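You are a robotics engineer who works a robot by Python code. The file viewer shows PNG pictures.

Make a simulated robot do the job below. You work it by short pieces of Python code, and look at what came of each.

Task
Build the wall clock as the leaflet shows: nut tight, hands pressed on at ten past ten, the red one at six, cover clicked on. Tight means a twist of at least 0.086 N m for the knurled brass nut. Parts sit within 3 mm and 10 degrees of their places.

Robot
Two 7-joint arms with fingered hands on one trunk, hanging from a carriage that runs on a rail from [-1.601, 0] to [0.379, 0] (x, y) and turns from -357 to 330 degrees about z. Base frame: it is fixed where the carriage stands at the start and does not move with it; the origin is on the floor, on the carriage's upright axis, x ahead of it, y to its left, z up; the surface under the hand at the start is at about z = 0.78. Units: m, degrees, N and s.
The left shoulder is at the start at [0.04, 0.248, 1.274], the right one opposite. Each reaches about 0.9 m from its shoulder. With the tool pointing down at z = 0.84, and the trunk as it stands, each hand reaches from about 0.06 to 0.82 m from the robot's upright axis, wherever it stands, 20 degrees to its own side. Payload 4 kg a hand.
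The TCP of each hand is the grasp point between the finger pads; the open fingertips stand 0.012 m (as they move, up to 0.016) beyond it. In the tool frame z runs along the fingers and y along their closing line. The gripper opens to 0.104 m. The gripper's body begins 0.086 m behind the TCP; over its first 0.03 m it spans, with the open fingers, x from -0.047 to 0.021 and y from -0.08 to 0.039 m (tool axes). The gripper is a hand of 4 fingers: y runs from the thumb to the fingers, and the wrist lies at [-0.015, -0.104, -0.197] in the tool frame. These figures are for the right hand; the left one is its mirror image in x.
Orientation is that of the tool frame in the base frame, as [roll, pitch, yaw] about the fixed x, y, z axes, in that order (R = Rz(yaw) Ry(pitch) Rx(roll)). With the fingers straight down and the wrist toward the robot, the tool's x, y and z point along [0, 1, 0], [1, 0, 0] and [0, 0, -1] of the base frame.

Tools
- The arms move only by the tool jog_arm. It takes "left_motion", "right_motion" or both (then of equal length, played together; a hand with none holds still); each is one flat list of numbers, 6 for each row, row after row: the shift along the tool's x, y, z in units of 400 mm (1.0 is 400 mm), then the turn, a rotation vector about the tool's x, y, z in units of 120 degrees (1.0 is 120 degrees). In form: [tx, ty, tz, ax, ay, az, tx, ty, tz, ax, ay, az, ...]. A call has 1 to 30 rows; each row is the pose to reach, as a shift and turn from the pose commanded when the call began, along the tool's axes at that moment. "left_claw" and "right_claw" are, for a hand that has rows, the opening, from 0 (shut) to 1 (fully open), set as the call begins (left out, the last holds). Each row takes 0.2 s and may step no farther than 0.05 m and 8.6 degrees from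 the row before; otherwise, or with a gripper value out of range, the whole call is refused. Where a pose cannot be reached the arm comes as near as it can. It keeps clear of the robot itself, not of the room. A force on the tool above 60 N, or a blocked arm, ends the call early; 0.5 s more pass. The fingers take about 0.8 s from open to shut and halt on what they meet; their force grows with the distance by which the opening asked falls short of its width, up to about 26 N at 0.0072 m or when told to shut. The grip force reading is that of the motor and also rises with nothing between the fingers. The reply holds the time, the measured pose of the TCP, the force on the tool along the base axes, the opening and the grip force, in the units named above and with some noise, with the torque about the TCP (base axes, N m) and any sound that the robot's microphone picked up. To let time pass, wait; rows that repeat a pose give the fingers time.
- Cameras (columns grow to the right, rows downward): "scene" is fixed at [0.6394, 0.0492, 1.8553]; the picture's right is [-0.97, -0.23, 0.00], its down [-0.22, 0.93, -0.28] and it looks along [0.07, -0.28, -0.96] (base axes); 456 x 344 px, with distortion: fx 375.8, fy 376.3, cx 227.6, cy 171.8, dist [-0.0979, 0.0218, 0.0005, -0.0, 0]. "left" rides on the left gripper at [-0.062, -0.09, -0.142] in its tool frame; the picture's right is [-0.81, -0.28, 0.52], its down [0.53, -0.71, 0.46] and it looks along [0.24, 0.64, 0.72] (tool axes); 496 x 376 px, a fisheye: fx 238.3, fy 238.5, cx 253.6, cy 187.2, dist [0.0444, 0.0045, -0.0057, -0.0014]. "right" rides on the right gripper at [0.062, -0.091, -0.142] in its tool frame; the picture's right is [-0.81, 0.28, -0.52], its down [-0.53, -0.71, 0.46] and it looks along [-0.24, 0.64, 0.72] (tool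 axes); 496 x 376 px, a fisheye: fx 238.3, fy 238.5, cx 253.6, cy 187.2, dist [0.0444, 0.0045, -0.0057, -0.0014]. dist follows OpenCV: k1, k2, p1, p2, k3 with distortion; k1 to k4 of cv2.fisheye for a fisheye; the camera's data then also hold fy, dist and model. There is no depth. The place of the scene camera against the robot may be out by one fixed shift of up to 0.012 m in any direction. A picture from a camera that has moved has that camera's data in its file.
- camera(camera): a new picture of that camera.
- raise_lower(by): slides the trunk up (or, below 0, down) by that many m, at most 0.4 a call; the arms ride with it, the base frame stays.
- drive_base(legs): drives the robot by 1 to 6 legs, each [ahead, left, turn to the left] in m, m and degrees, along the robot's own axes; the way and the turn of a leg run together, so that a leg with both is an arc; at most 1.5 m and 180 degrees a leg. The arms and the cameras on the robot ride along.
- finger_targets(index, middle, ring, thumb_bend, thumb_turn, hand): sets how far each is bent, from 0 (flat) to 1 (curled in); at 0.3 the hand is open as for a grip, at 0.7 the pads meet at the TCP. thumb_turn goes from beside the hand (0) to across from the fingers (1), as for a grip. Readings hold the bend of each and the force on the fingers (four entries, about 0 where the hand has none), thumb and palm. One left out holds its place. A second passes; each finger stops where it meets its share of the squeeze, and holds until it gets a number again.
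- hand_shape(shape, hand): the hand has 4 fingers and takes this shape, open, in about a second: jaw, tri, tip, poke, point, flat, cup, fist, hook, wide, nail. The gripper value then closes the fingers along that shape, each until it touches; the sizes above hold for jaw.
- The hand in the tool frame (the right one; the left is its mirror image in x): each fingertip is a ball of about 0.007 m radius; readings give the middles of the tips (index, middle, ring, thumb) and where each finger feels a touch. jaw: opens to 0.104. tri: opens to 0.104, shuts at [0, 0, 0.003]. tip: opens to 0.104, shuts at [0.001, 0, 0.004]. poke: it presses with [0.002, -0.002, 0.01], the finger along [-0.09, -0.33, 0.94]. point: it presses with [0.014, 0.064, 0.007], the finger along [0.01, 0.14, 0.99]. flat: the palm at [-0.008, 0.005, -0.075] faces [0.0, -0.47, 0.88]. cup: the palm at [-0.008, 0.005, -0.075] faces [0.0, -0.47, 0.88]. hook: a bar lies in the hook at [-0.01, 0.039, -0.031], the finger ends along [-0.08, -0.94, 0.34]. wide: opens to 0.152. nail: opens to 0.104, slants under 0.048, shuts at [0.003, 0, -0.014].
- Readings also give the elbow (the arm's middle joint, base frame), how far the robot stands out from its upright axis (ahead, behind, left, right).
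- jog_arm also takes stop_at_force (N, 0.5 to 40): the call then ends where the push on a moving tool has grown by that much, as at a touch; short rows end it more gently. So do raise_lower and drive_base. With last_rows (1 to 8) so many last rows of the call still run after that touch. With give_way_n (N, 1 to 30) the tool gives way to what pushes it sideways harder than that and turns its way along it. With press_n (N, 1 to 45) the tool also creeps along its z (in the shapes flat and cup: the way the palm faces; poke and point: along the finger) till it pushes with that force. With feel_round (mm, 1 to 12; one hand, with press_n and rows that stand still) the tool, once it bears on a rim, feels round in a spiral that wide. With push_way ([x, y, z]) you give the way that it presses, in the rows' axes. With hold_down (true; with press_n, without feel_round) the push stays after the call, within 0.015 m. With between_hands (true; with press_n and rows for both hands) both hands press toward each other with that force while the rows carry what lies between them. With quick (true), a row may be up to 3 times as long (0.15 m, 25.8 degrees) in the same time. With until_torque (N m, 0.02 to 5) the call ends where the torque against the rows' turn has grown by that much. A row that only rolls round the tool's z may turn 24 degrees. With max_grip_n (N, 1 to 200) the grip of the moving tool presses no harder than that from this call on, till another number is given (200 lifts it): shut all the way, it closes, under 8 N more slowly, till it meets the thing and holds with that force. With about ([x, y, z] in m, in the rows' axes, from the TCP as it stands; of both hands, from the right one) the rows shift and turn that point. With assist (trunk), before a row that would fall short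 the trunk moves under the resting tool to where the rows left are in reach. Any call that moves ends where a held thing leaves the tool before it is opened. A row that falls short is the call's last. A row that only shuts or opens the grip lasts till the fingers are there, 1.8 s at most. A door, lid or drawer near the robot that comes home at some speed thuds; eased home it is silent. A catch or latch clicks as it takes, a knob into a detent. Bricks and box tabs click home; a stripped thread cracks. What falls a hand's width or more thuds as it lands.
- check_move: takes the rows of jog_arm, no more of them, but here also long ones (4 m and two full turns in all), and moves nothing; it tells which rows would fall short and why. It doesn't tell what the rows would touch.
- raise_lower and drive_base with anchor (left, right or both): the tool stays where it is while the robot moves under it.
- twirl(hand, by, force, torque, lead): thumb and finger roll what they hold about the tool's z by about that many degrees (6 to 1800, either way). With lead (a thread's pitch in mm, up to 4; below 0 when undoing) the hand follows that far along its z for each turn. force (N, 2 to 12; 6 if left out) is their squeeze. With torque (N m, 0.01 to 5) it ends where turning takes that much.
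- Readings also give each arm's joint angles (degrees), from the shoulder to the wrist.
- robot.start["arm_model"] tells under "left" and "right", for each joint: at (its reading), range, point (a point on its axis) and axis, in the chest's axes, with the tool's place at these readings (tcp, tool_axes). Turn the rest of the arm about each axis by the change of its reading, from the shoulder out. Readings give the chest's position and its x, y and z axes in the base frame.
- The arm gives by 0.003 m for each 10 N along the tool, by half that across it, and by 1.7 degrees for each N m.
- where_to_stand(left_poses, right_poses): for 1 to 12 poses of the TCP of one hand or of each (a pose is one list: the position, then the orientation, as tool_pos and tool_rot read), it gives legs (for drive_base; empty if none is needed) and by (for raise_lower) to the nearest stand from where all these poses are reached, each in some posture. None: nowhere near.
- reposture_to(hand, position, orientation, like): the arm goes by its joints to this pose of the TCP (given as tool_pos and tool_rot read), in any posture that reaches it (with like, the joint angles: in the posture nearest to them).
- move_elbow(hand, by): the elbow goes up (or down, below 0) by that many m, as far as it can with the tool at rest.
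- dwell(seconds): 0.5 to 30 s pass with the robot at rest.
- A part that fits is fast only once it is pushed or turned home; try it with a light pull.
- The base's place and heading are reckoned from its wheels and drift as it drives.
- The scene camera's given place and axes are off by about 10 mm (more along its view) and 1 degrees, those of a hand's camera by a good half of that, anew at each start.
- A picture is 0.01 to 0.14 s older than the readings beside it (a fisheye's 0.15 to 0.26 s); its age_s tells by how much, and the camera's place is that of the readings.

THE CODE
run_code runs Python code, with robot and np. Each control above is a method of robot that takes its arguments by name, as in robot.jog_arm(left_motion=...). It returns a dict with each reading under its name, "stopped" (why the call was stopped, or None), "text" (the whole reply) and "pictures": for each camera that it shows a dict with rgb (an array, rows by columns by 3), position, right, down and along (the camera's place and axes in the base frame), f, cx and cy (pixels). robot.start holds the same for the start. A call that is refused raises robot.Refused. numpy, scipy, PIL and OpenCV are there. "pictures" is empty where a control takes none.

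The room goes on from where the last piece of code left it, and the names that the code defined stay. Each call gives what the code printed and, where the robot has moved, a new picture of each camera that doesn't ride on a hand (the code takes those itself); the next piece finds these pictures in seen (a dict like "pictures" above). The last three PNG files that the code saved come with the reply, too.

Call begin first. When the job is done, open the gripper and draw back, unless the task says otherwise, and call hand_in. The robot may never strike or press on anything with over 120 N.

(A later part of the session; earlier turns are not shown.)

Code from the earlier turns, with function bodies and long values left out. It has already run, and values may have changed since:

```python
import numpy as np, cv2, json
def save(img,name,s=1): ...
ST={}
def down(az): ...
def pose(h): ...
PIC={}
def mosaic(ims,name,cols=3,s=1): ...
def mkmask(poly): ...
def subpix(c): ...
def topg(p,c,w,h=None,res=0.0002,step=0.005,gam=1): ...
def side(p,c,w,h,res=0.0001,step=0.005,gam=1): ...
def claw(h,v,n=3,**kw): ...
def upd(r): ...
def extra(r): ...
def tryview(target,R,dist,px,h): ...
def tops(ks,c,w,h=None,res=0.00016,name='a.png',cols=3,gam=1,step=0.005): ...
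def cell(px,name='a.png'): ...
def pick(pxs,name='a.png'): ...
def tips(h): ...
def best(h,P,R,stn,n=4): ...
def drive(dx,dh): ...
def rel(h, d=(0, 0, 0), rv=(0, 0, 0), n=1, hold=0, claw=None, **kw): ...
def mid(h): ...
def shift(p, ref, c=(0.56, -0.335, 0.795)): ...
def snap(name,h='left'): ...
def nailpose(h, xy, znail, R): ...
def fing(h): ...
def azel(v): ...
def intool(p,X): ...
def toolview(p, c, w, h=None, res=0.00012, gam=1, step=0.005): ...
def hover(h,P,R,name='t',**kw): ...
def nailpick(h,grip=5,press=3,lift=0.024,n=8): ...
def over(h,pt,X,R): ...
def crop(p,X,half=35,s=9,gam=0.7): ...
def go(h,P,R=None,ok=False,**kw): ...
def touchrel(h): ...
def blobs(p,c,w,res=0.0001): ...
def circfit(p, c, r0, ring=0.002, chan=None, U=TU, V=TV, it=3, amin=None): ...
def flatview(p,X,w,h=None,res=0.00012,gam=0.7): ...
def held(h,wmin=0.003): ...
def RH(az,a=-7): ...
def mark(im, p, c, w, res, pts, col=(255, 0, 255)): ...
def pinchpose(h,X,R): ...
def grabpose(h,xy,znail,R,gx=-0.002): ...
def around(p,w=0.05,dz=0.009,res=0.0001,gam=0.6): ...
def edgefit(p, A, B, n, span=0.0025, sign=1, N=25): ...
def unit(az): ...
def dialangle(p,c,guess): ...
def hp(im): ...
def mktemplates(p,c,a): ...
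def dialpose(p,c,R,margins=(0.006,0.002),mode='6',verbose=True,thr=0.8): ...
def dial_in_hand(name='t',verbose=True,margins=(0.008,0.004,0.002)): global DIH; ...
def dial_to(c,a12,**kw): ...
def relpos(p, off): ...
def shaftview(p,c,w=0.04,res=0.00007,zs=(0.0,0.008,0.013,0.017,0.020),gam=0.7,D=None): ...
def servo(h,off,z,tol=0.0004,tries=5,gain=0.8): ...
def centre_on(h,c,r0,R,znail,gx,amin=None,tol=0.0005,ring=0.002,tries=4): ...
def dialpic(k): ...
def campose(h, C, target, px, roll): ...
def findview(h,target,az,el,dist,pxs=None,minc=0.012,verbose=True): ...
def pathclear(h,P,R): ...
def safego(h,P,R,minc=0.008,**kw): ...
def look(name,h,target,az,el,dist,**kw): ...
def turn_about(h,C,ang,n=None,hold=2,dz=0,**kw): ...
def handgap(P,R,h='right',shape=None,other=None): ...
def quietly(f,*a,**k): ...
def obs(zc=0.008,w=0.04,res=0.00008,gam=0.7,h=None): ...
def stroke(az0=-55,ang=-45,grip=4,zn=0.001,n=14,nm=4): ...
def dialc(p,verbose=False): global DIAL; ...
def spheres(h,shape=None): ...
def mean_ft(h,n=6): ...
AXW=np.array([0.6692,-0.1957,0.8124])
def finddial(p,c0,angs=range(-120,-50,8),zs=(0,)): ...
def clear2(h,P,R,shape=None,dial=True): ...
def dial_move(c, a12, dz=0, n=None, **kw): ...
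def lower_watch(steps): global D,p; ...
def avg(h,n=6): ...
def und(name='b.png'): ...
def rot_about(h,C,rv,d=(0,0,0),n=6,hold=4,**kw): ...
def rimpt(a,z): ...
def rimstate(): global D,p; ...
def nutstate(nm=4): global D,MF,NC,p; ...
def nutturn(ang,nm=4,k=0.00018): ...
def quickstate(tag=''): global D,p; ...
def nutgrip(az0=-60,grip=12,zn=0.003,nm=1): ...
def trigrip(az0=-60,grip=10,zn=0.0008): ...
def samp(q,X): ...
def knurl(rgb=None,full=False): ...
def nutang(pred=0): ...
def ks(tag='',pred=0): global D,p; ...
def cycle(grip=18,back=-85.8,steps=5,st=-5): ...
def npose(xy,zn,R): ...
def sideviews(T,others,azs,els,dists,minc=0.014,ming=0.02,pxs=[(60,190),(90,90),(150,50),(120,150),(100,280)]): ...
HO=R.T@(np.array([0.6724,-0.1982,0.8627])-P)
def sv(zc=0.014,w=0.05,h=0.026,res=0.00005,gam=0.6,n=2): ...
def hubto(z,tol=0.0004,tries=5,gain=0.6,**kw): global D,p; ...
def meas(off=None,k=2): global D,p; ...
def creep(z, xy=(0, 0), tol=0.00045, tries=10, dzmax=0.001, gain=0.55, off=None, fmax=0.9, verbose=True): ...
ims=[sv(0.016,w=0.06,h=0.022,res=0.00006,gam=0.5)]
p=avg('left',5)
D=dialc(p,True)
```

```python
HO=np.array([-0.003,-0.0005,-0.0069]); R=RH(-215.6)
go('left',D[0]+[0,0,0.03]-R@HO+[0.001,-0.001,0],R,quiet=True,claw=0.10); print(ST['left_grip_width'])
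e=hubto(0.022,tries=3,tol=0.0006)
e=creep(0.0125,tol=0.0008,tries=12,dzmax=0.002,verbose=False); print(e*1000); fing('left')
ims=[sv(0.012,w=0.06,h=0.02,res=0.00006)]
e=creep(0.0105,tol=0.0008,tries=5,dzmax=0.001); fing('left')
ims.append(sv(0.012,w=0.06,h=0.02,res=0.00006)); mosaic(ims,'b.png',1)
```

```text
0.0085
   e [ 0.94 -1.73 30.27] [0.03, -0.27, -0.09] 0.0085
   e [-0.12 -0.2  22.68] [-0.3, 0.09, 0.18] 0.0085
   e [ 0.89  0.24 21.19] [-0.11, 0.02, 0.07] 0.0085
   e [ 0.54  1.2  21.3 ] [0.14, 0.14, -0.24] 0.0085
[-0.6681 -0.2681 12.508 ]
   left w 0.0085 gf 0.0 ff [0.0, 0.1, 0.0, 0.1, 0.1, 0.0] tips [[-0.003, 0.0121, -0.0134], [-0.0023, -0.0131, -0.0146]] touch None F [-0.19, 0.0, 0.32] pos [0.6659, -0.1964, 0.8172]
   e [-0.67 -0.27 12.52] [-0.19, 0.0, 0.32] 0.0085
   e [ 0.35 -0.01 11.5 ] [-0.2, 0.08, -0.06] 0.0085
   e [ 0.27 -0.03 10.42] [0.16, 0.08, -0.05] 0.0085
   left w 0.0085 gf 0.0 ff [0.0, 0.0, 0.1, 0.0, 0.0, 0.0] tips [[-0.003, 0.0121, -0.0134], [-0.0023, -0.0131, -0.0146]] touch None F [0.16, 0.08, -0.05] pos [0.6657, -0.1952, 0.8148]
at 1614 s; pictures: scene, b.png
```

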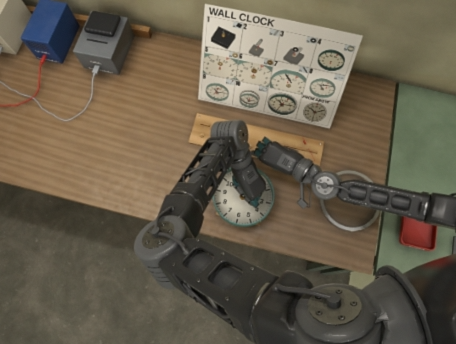

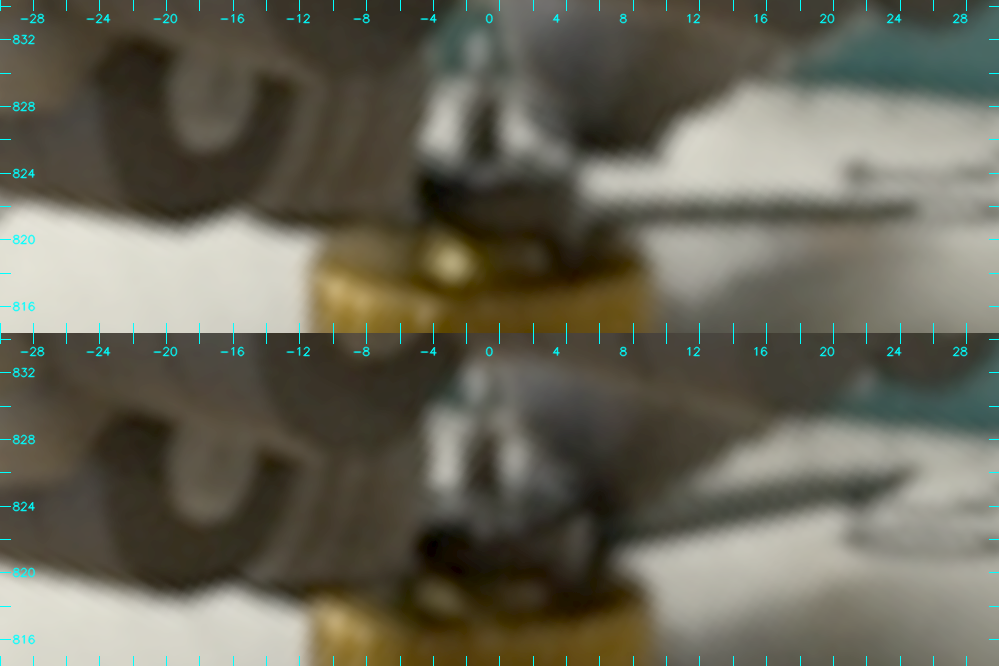

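```python
ims=[]
for f in (2,4,6):
    r=upd(robot.jog_arm(left_motion=[0.]*6*7,press_n=f)); print(f,r['stopped'],(meas()*1000).round(2)); fing('left')
    ims.append(sv(0.012,w=0.06,h=0.018,res=0.00006))
mosaic(ims,'b.png',1)
```

```text
>> [t=1615.9] heard: snap
2 None [0.26 0.23 8.89]
   left w 0.0109 gf 0.1 ff [1.0, 0.0, 0.1, 0.0, 1.0, 0.0] tips [[-0.003, 0.0127, -0.0143], [-0.0023, -0.0131, -0.0146]] touch [[-0.0021, 0.012, -0.0064], None, None, [0.0022, -0.008, -0.0075]] F [0.15, -0.12, 1.47] pos [0.6654, -0.1948, 0.8126]
4 None [ 0.35 -0.01  9.17]
   left w 0.0112 gf 0.0 ff [2.7, 0.0, 0.0, 0.0, 2.5, 0.1] tips [[-0.0031, 0.0132, -0.0137], [-0.0035, -0.0127, -0.015]] touch [[-0.0024, 0.0123, -0.0065], None, None, [0.0003, -0.0069, -0.007]] F [0.28, -0.65, 3.88] pos [0.6655, -0.1953, 0.8127]
6 None [ 0.12 -0.09  9.35]
   left w 0.0107 gf 0.0 ff [2.9, 0.1, 0.0, 0.0, 3.0, 0.1] tips [[-0.0033, 0.0125, -0.0126], [-0.0035, -0.0127, -0.015]] touch [[-0.0029, 0.0114, -0.0071], None, None, [0.0012, -0.0085, -0.0073]] F [-0.21, -0.15, 6.15] pos [0.6651, -0.1951, 0.8129]
at 1619 s; pictures: scene, b.png
```

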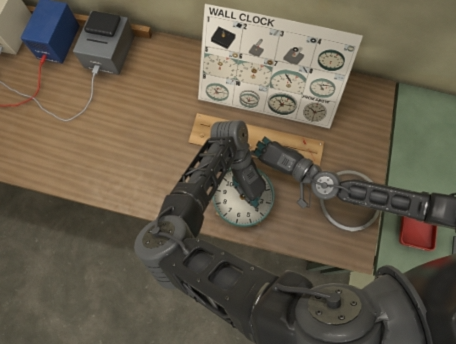

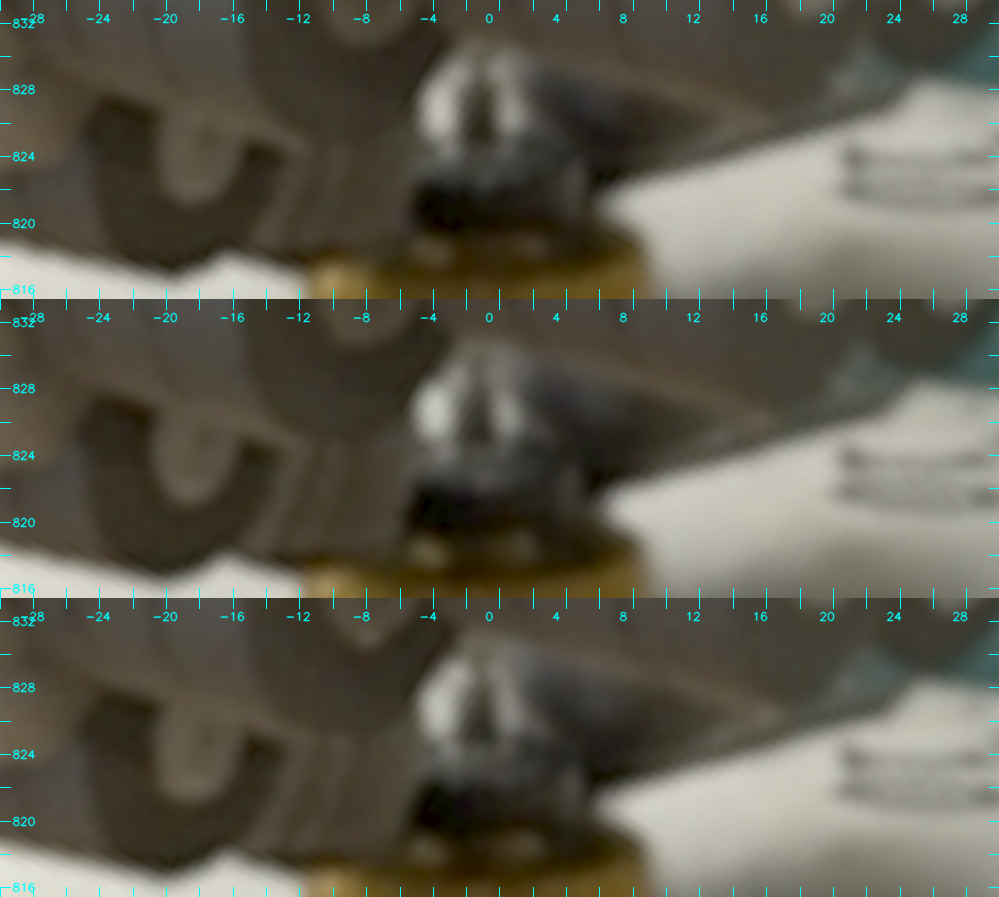

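```python
r=rel('left',(0,0,0.004),n=3,hold=2); r=rel('left',(0,0,0.024),n=4,hold=1)
r=rel('left',(-0.012,-0.014,0.0),n=3,hold=3)
p=avg('left',5); D=dialc(p,True); print(D[0]); PIC['H10']=p
save(topg(p,D[0]+[0.012,-0.008,0.008],0.09,res=0.0001,gam=0.7),'a.png')
save(sv(0.012,w=0.06,h=0.024,res=0.00005,gam=0.6,n=5),'b.png')
```

```text
dial n 17 rms 0.19 c [ 0.6676 -0.1946  0.8126] az12 -90.7 normal tilt(deg) [0. 0.]
[ 0.6673 -0.1947  0.8126]
at 1623 s; pictures: scene, a.png, b.png
```

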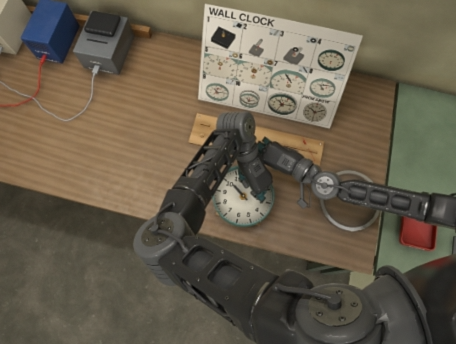

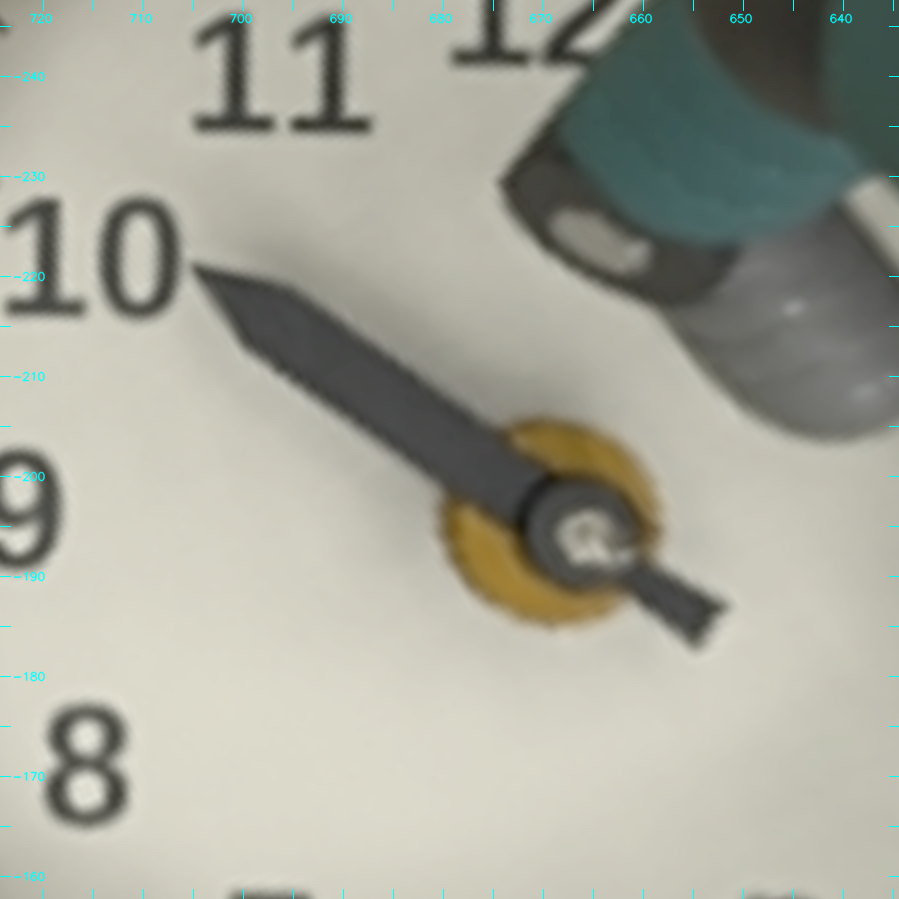

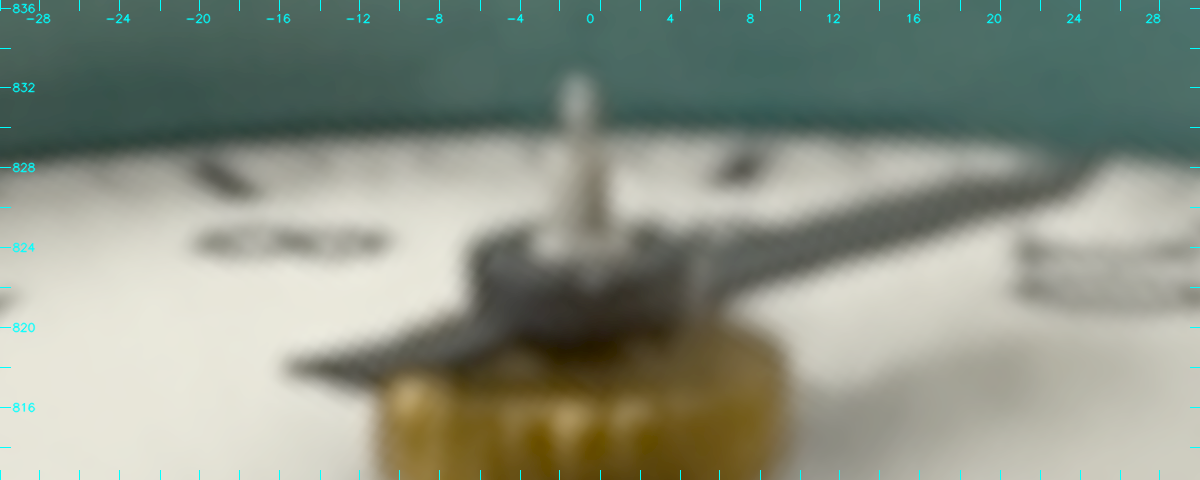

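```python
def rightaway():
    P,R=pose('right'); go('right',P+[-0.08,-0.02,0.04],R,quiet=True); go('right',(0.43,-0.28,0.97),down(0),quiet=True)
rightaway()
for X,az in [((0.675,-0.24,0.89),-195),((0.69,-0.32,0.89),-160),((0.70,-0.355,0.87),-125),((0.70,-0.36,0.87),-80)]:
    go('left',X,down(az),quiet=True,astep=4)
print(ST['left_joint angles'])
MM=np.array([0.57,-0.375,0.792]); ims=[]
for k,(az,el,d) in {'M1':(90,72,0.2),'M2':(150,60,0.2),'M3':(30,60,0.21)}.items():
    q=look(k,'left',MM,az,el,d,minc=0.03)
    if q is not None: PIC[k]=avg('left',3); ims.append(k)
tops(ims,(0.56,-0.372,0.791),0.18,0.11,res=0.00022,cols=2,gam=0.7,step=0.01)
```

```text
[21.9, 45.5, -50.8, 97.5, 27.1, -45.9, 31.9]
(350, 200) 0 [ 0.6441 -0.3702  0.8287] (0.051, 0.043, 0.065) 54 [ 25.  35. -56.  90.  26. -54.  30.]
(350, 200) 60 [ 0.6205 -0.3681  0.8573] (0.078, 0.066, 0.079) 36 [ 24.  25. -61.  94.  -6. -79.  39.]
(380, 120) -15 [ 0.7048 -0.3884  0.8126] (0.031, 0.065, 0.038) 56 [ 39.  33. -63.  68.  60. -50. -18.]
at 1641 s; pictures: scene, a.png
```

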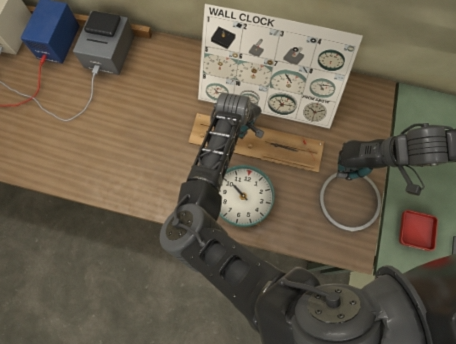

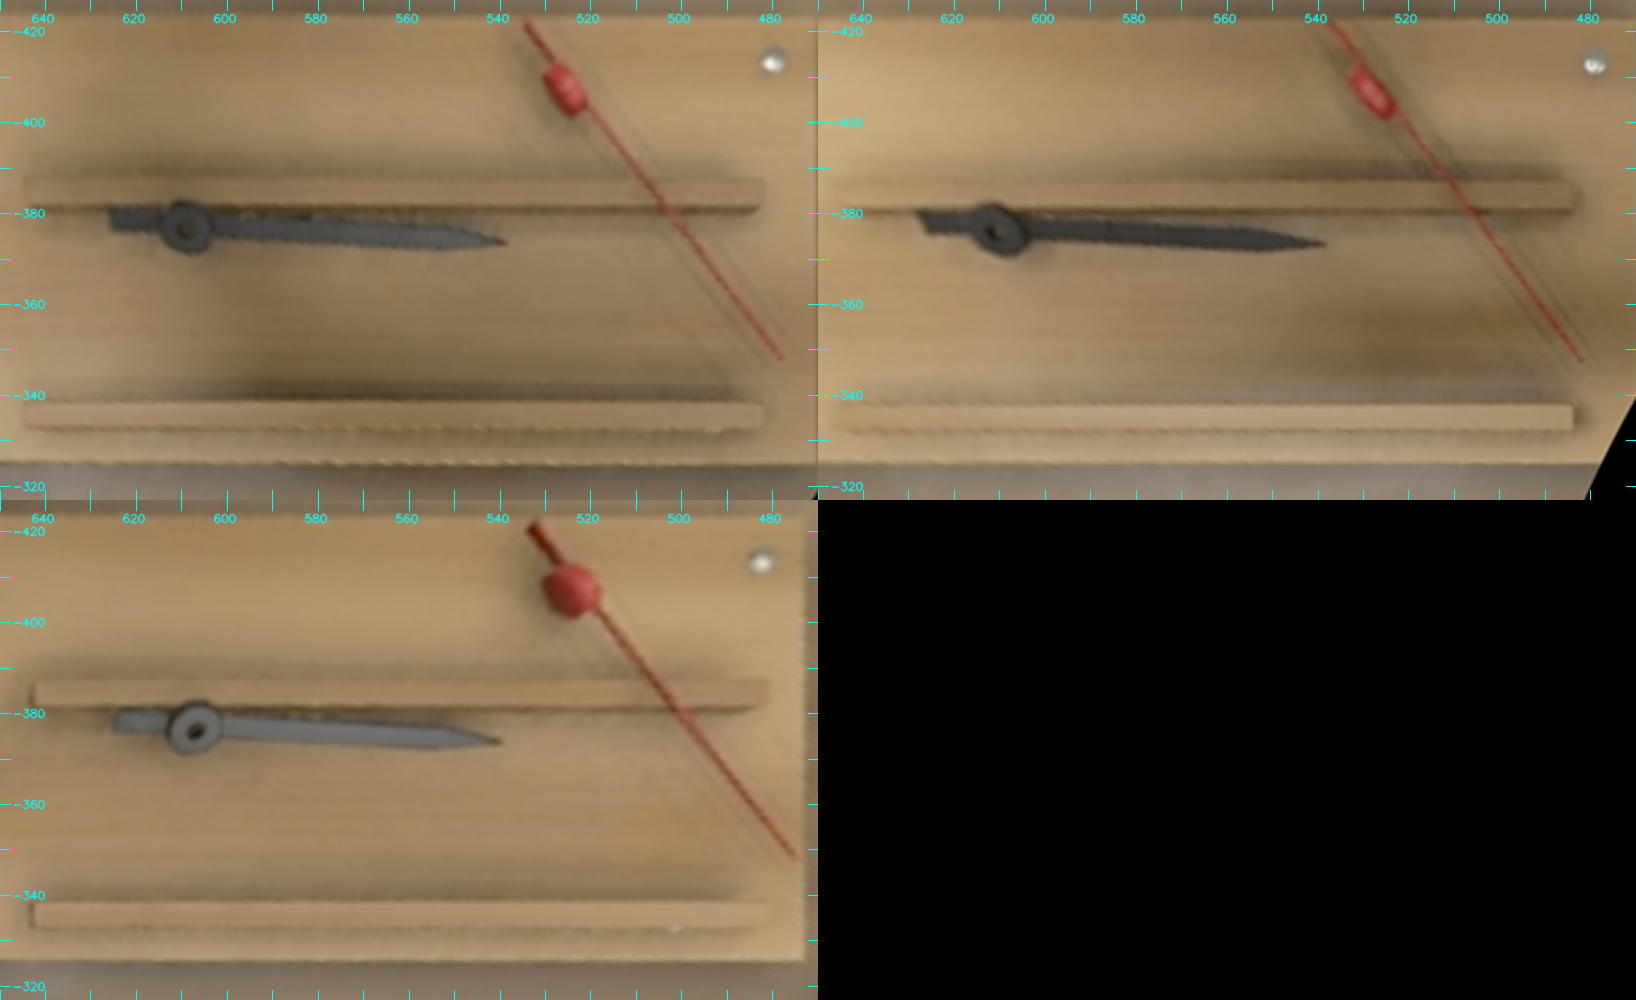

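```python
MH=np.array([0.608,-0.3765,0.792]); ims=[]
for k,(X,az,el,d) in {'M4':(MH,8,30,0.15),'M5':(MH,100,35,0.15),'S1':(np.array([0.526,-0.406,0.794]),40,30,0.15)}.items():
    v=None
    for dd in (d,d+0.02,d+0.04):
        v=quietly(findview,'left',X,az,el,dd,pxs=[(420,100),(430,190),(380,60),(400,200),(400,280),(350,200)],minc=0.025)
        if v is not None: break
    print(k,dd,v[0] if v else None)
    if v is None: continue
    go('left',pose('left')[0]+[0,0,0.03],quiet=True)
    safego('left',*v,minc=0.022); upd(robot.dwell(seconds=0.5)); PIC[k]=avg('left',5)
    ims.append(side(PIC[k],X,0.05,0.035,res=0.00006,gam=0.6,step=0.002))
mosaic(ims,'a.png',2)
```

```text
M4 0.19 None
M5 0.16999999999999998 [ 0.6446 -0.404   0.851 ]
S1 0.15 [ 0.59   -0.4982  0.881 ]
at 1648 s; pictures: scene, a.png
```

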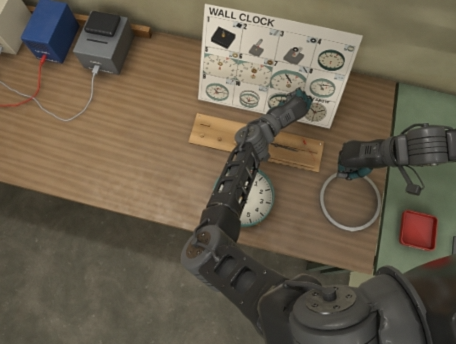

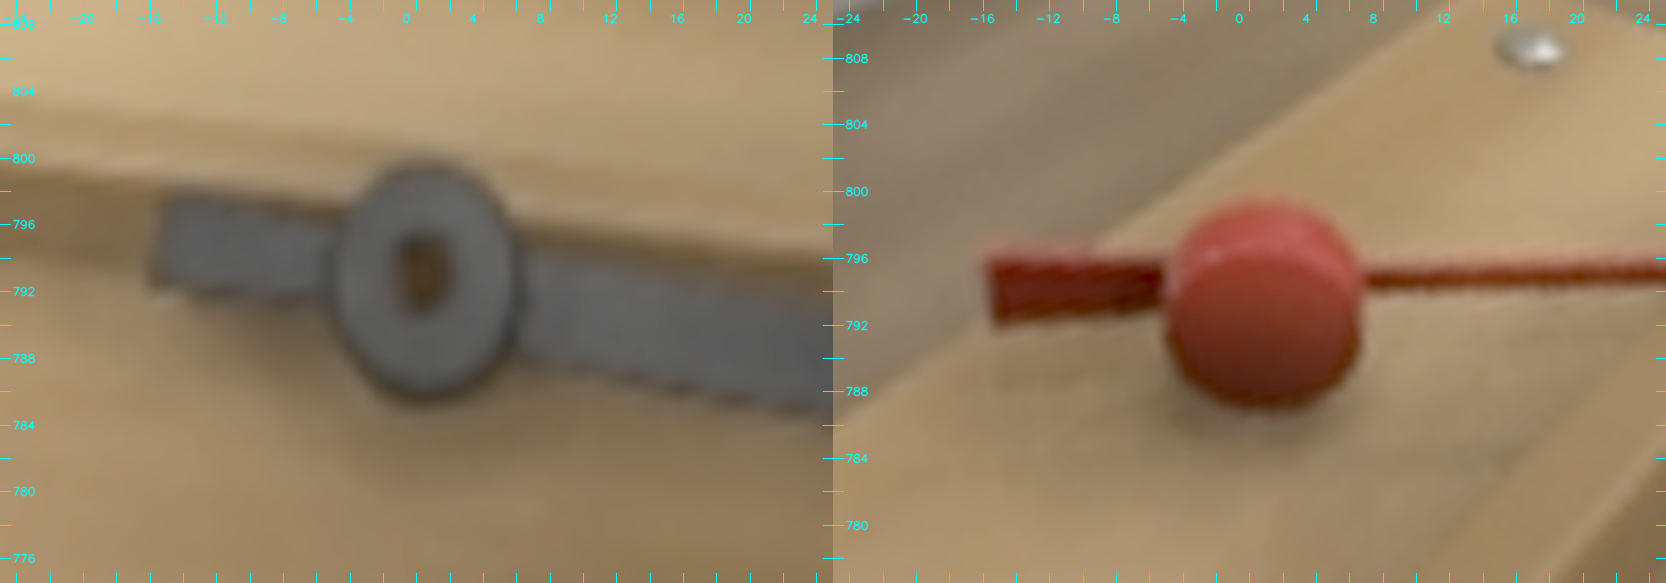

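```python
go('left',pose('left')[0]+[0.01,0.05,0.04],quiet=True)
go('left',(0.64,-0.36,0.88),down(-50),quiet=True)
upd(robot.hand_shape(shape='poke',hand='left'))
tops(['M1','M2','M3','M5'],(0.608,-0.3765,0.794),0.04,0.03,res=0.00005,cols=2,gam=0.6,step=0.002)
tops(['H1','H2','H3','M1'],(0.67,-0.36,0.788),0.08,0.07,res=0.00012,cols=2,gam=0.7,name='b.png')
```

```text
at 1655 s; pictures: scene, a.png, b.png
```

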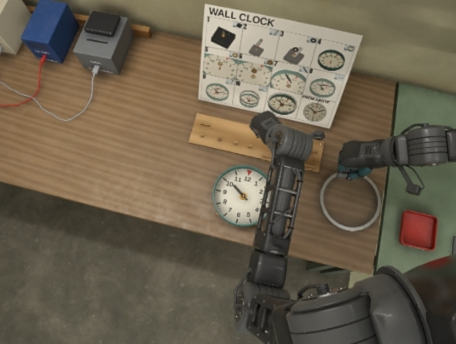

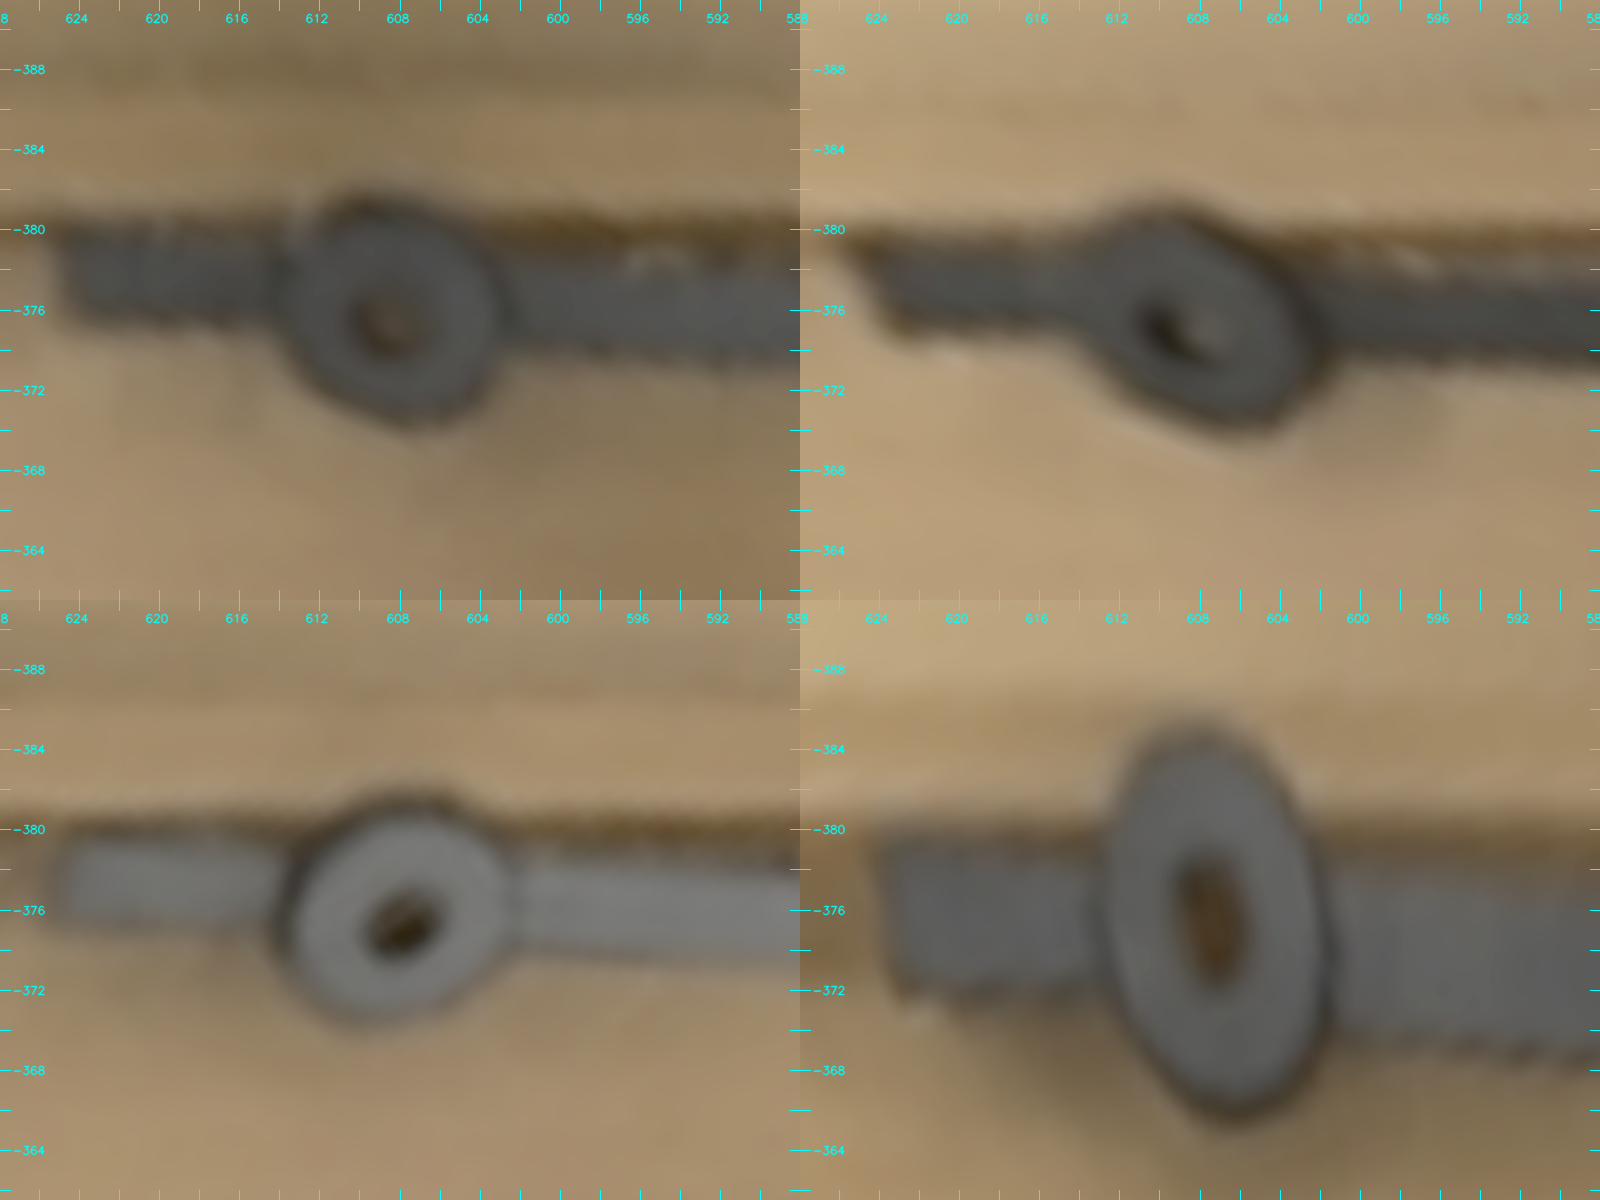

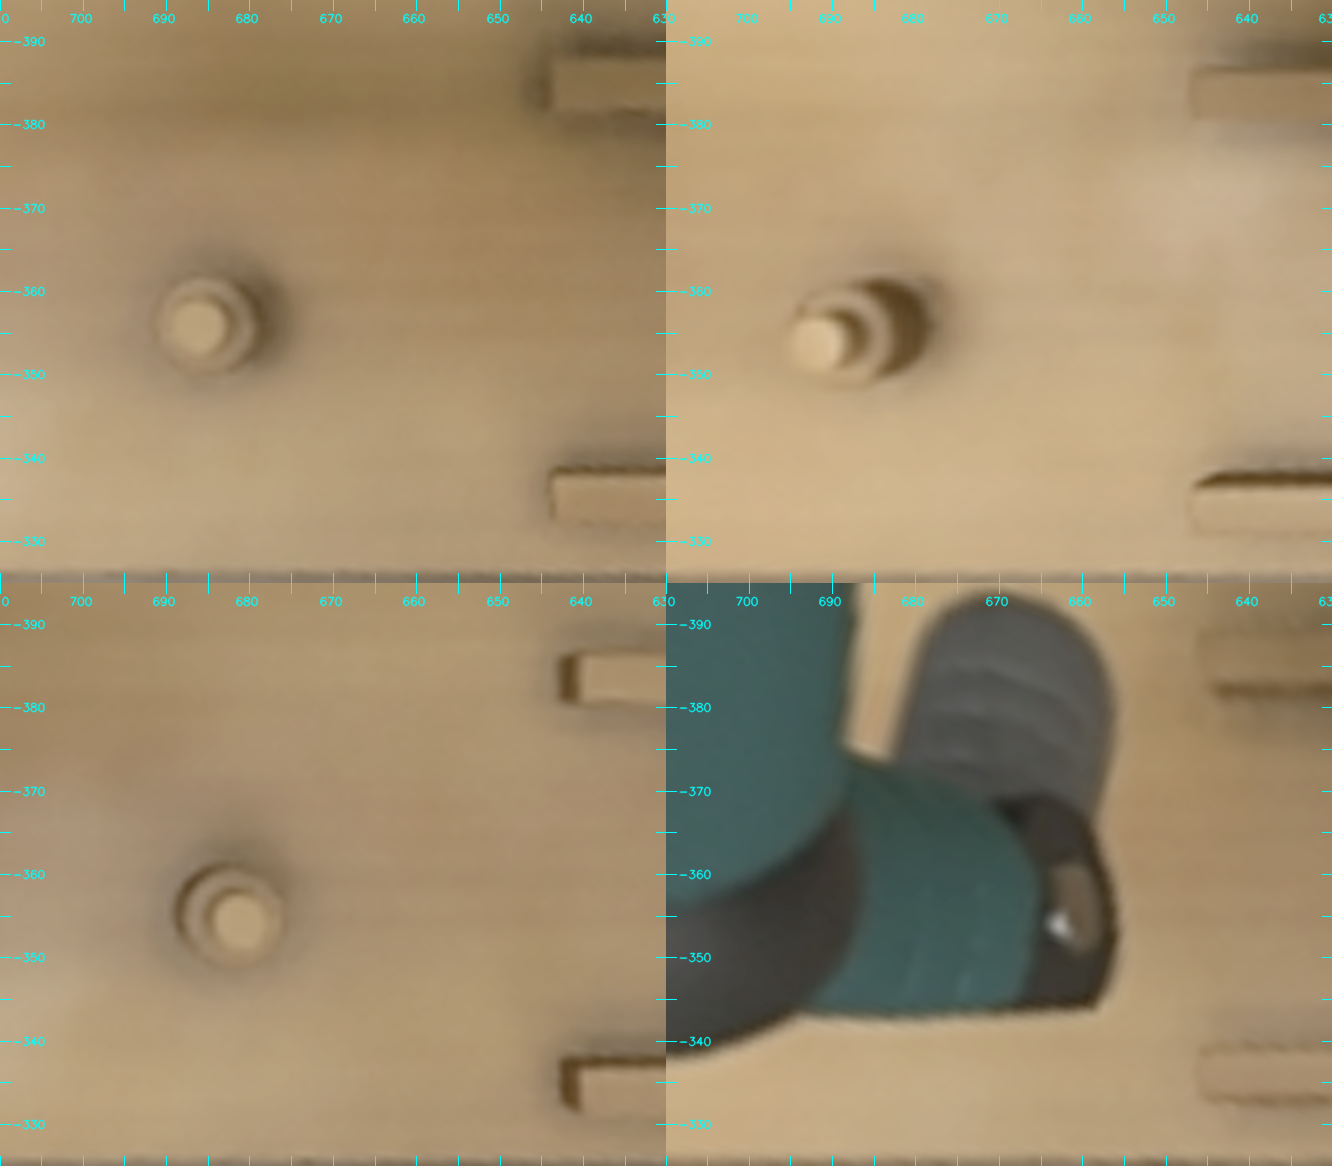

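```python
R=down(-15); tipo=np.array(ST['left_fingertips'][0]); print(tipo)
def tipat(X,**kw): return go('left',np.array(X)-R@tipo,R,quiet=True,**kw)
def tipnow():
    p=snap('t'); return p['tool'][0]+p['tool'][1]@np.array(ST['left_fingertips'][0])
tipat((0.608,-0.3728,0.83)); tipat((0.608,-0.3728,0.807),step=0.008); 
for i in range(3):
    t=np.mean([tipnow() for k in range(3)],0); d=np.array([0.608,-0.3728,0.805])-t; print(t)
    if np.hypot(*d[:2])<0.0007: break
    rel('left',d*[0.6,0.6,1],n=2,hold=2)
p=avg('left',3); save(topg(p,(0.60,-0.375,0.794),0.1,0.05,res=0.0001,gam=0.6),'a.png')
```

```text
[-0.0015  0.0076  0.0054]
[ 0.601  -0.3719  0.8099]
[ 0.6062 -0.372   0.8032]
[ 0.6074 -0.3724  0.8058]
at 1661 s; pictures: scene, a.png
```

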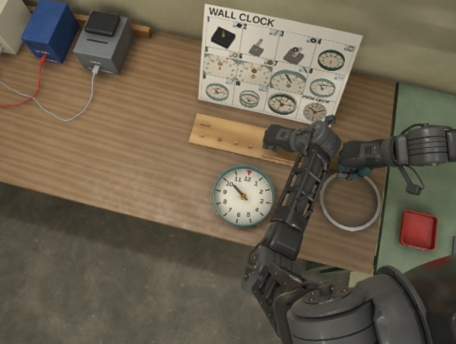

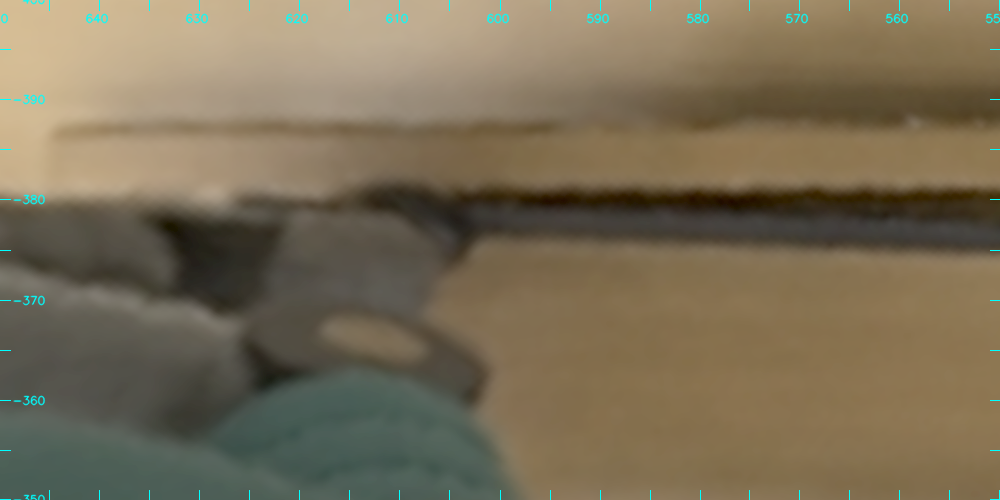

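```python
tipo=np.array(ST['left_fingertips'][0]); ims=[]
def st():
    t=tipnow(); print(t,ST['left_mean force'],ST['left_finger forces'][0],touchrel('left')[0]); return t
for d in [(0.0003,-0.0003,-0.0035),(0,0,-0.0018),(0,0.002,-0.0014),(0,0.002,-0.0012),(0,0.002,-0.0006)]:
    r=rel('left',d,n=4,hold=3); t=st(); ims.append(topg(PIC['t'],(0.59,-0.372,0.79),0.12,0.036,res=0.00013,gam=0.6))
    if r['left_mean force'][2]>2.5: break
mosaic(ims,'a.png',1)
```

```text
[ 0.6064 -0.3722  0.8025] [-0.46, 1.49, 2.6] 3.0 [-2.4, 4.1, 6.4]
at 1663 s; pictures: scene, a.png
```

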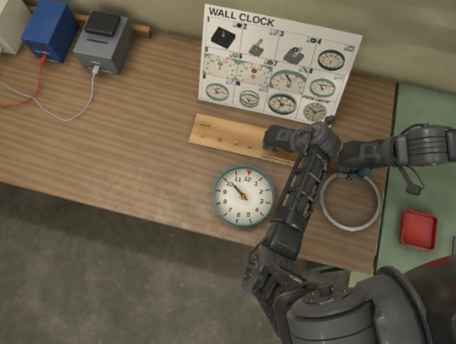

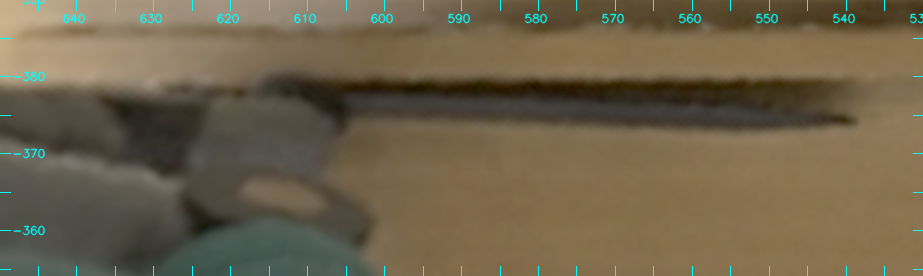

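```python
ims=[]
for d in [(0.0005,0.0025,-0.001),(0,0.0025,-0.001),(0,0.0025,-0.0005)]:
    r=rel('left',d,n=7,hold=3,press_n=1.5,push_way=[0,0,1]); t=st(); ims.append(topg(PIC['t'],(0.59,-0.372,0.79),0.12,0.036,res=0.00013,gam=0.6))
    if r['stopped']: print(r['stopped']); break
mosaic(ims,'a.png',1)
```

```text
[ 0.6066 -0.3709  0.8009] [0.31, -0.07, 0.86] 1.5 [-1.6, 2.2, 8.1]
[ 0.6079 -0.3692  0.7977] [-0.03, 0.01, 0.15] 0.0 None
[ 0.6081 -0.3653  0.7958] [-0.66, -0.44, 2.08] 2.7 [-2.5, 3.5, 6.4]
at 1670 s; pictures: scene, a.png
```

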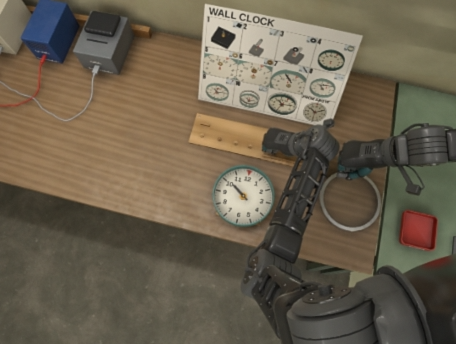

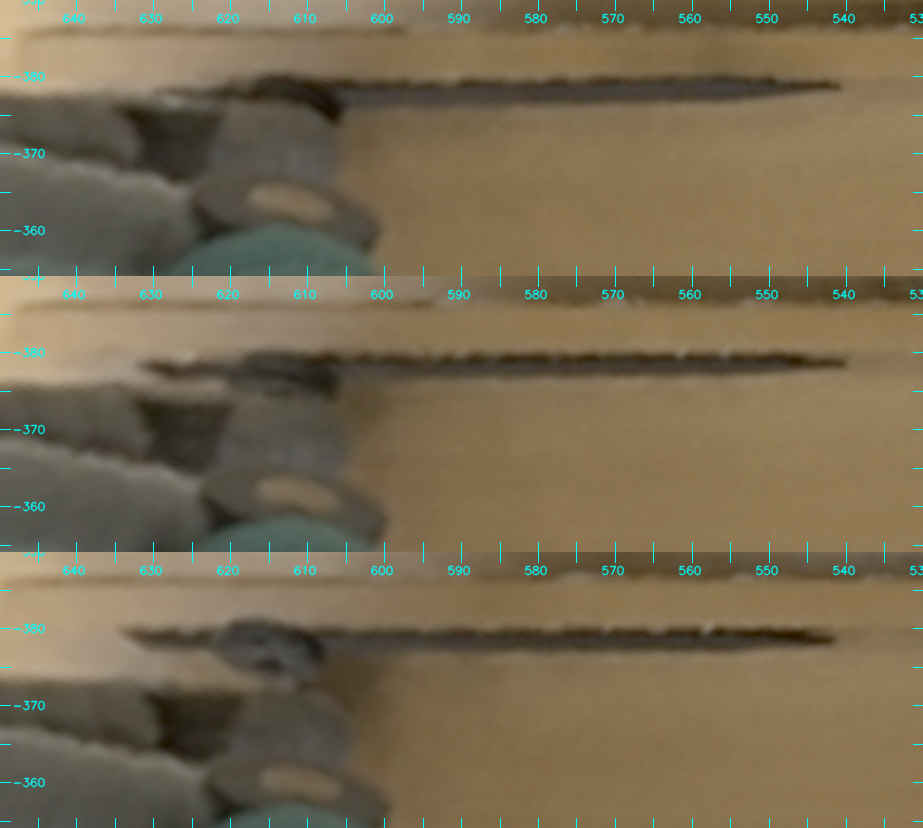

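```python
r=rel('left',(0,0.001,0.012),n=4,hold=1); r=rel('left',(0,0,0.04),n=3)
ims=[]
for k,(az,el,d) in {'M6':(90,72,0.2),'M7':(150,60,0.2),'M8':(30,60,0.21)}.items():
    q=look(k,'left',MM,az,el,d,minc=0.03,verbose=False)
    if q is not None: PIC[k]=avg('left',3); ims.append(k)
tops(ims,(0.612,-0.3765,0.794),0.04,0.03,res=0.00005,cols=2,gam=0.6,step=0.002)
tops(ims[:2],(0.585,-0.3765,0.791),0.12,0.03,res=0.0001,cols=1,gam=0.6,name='b.png')
```

```text
at 1681 s; pictures: scene, a.png, b.png
```

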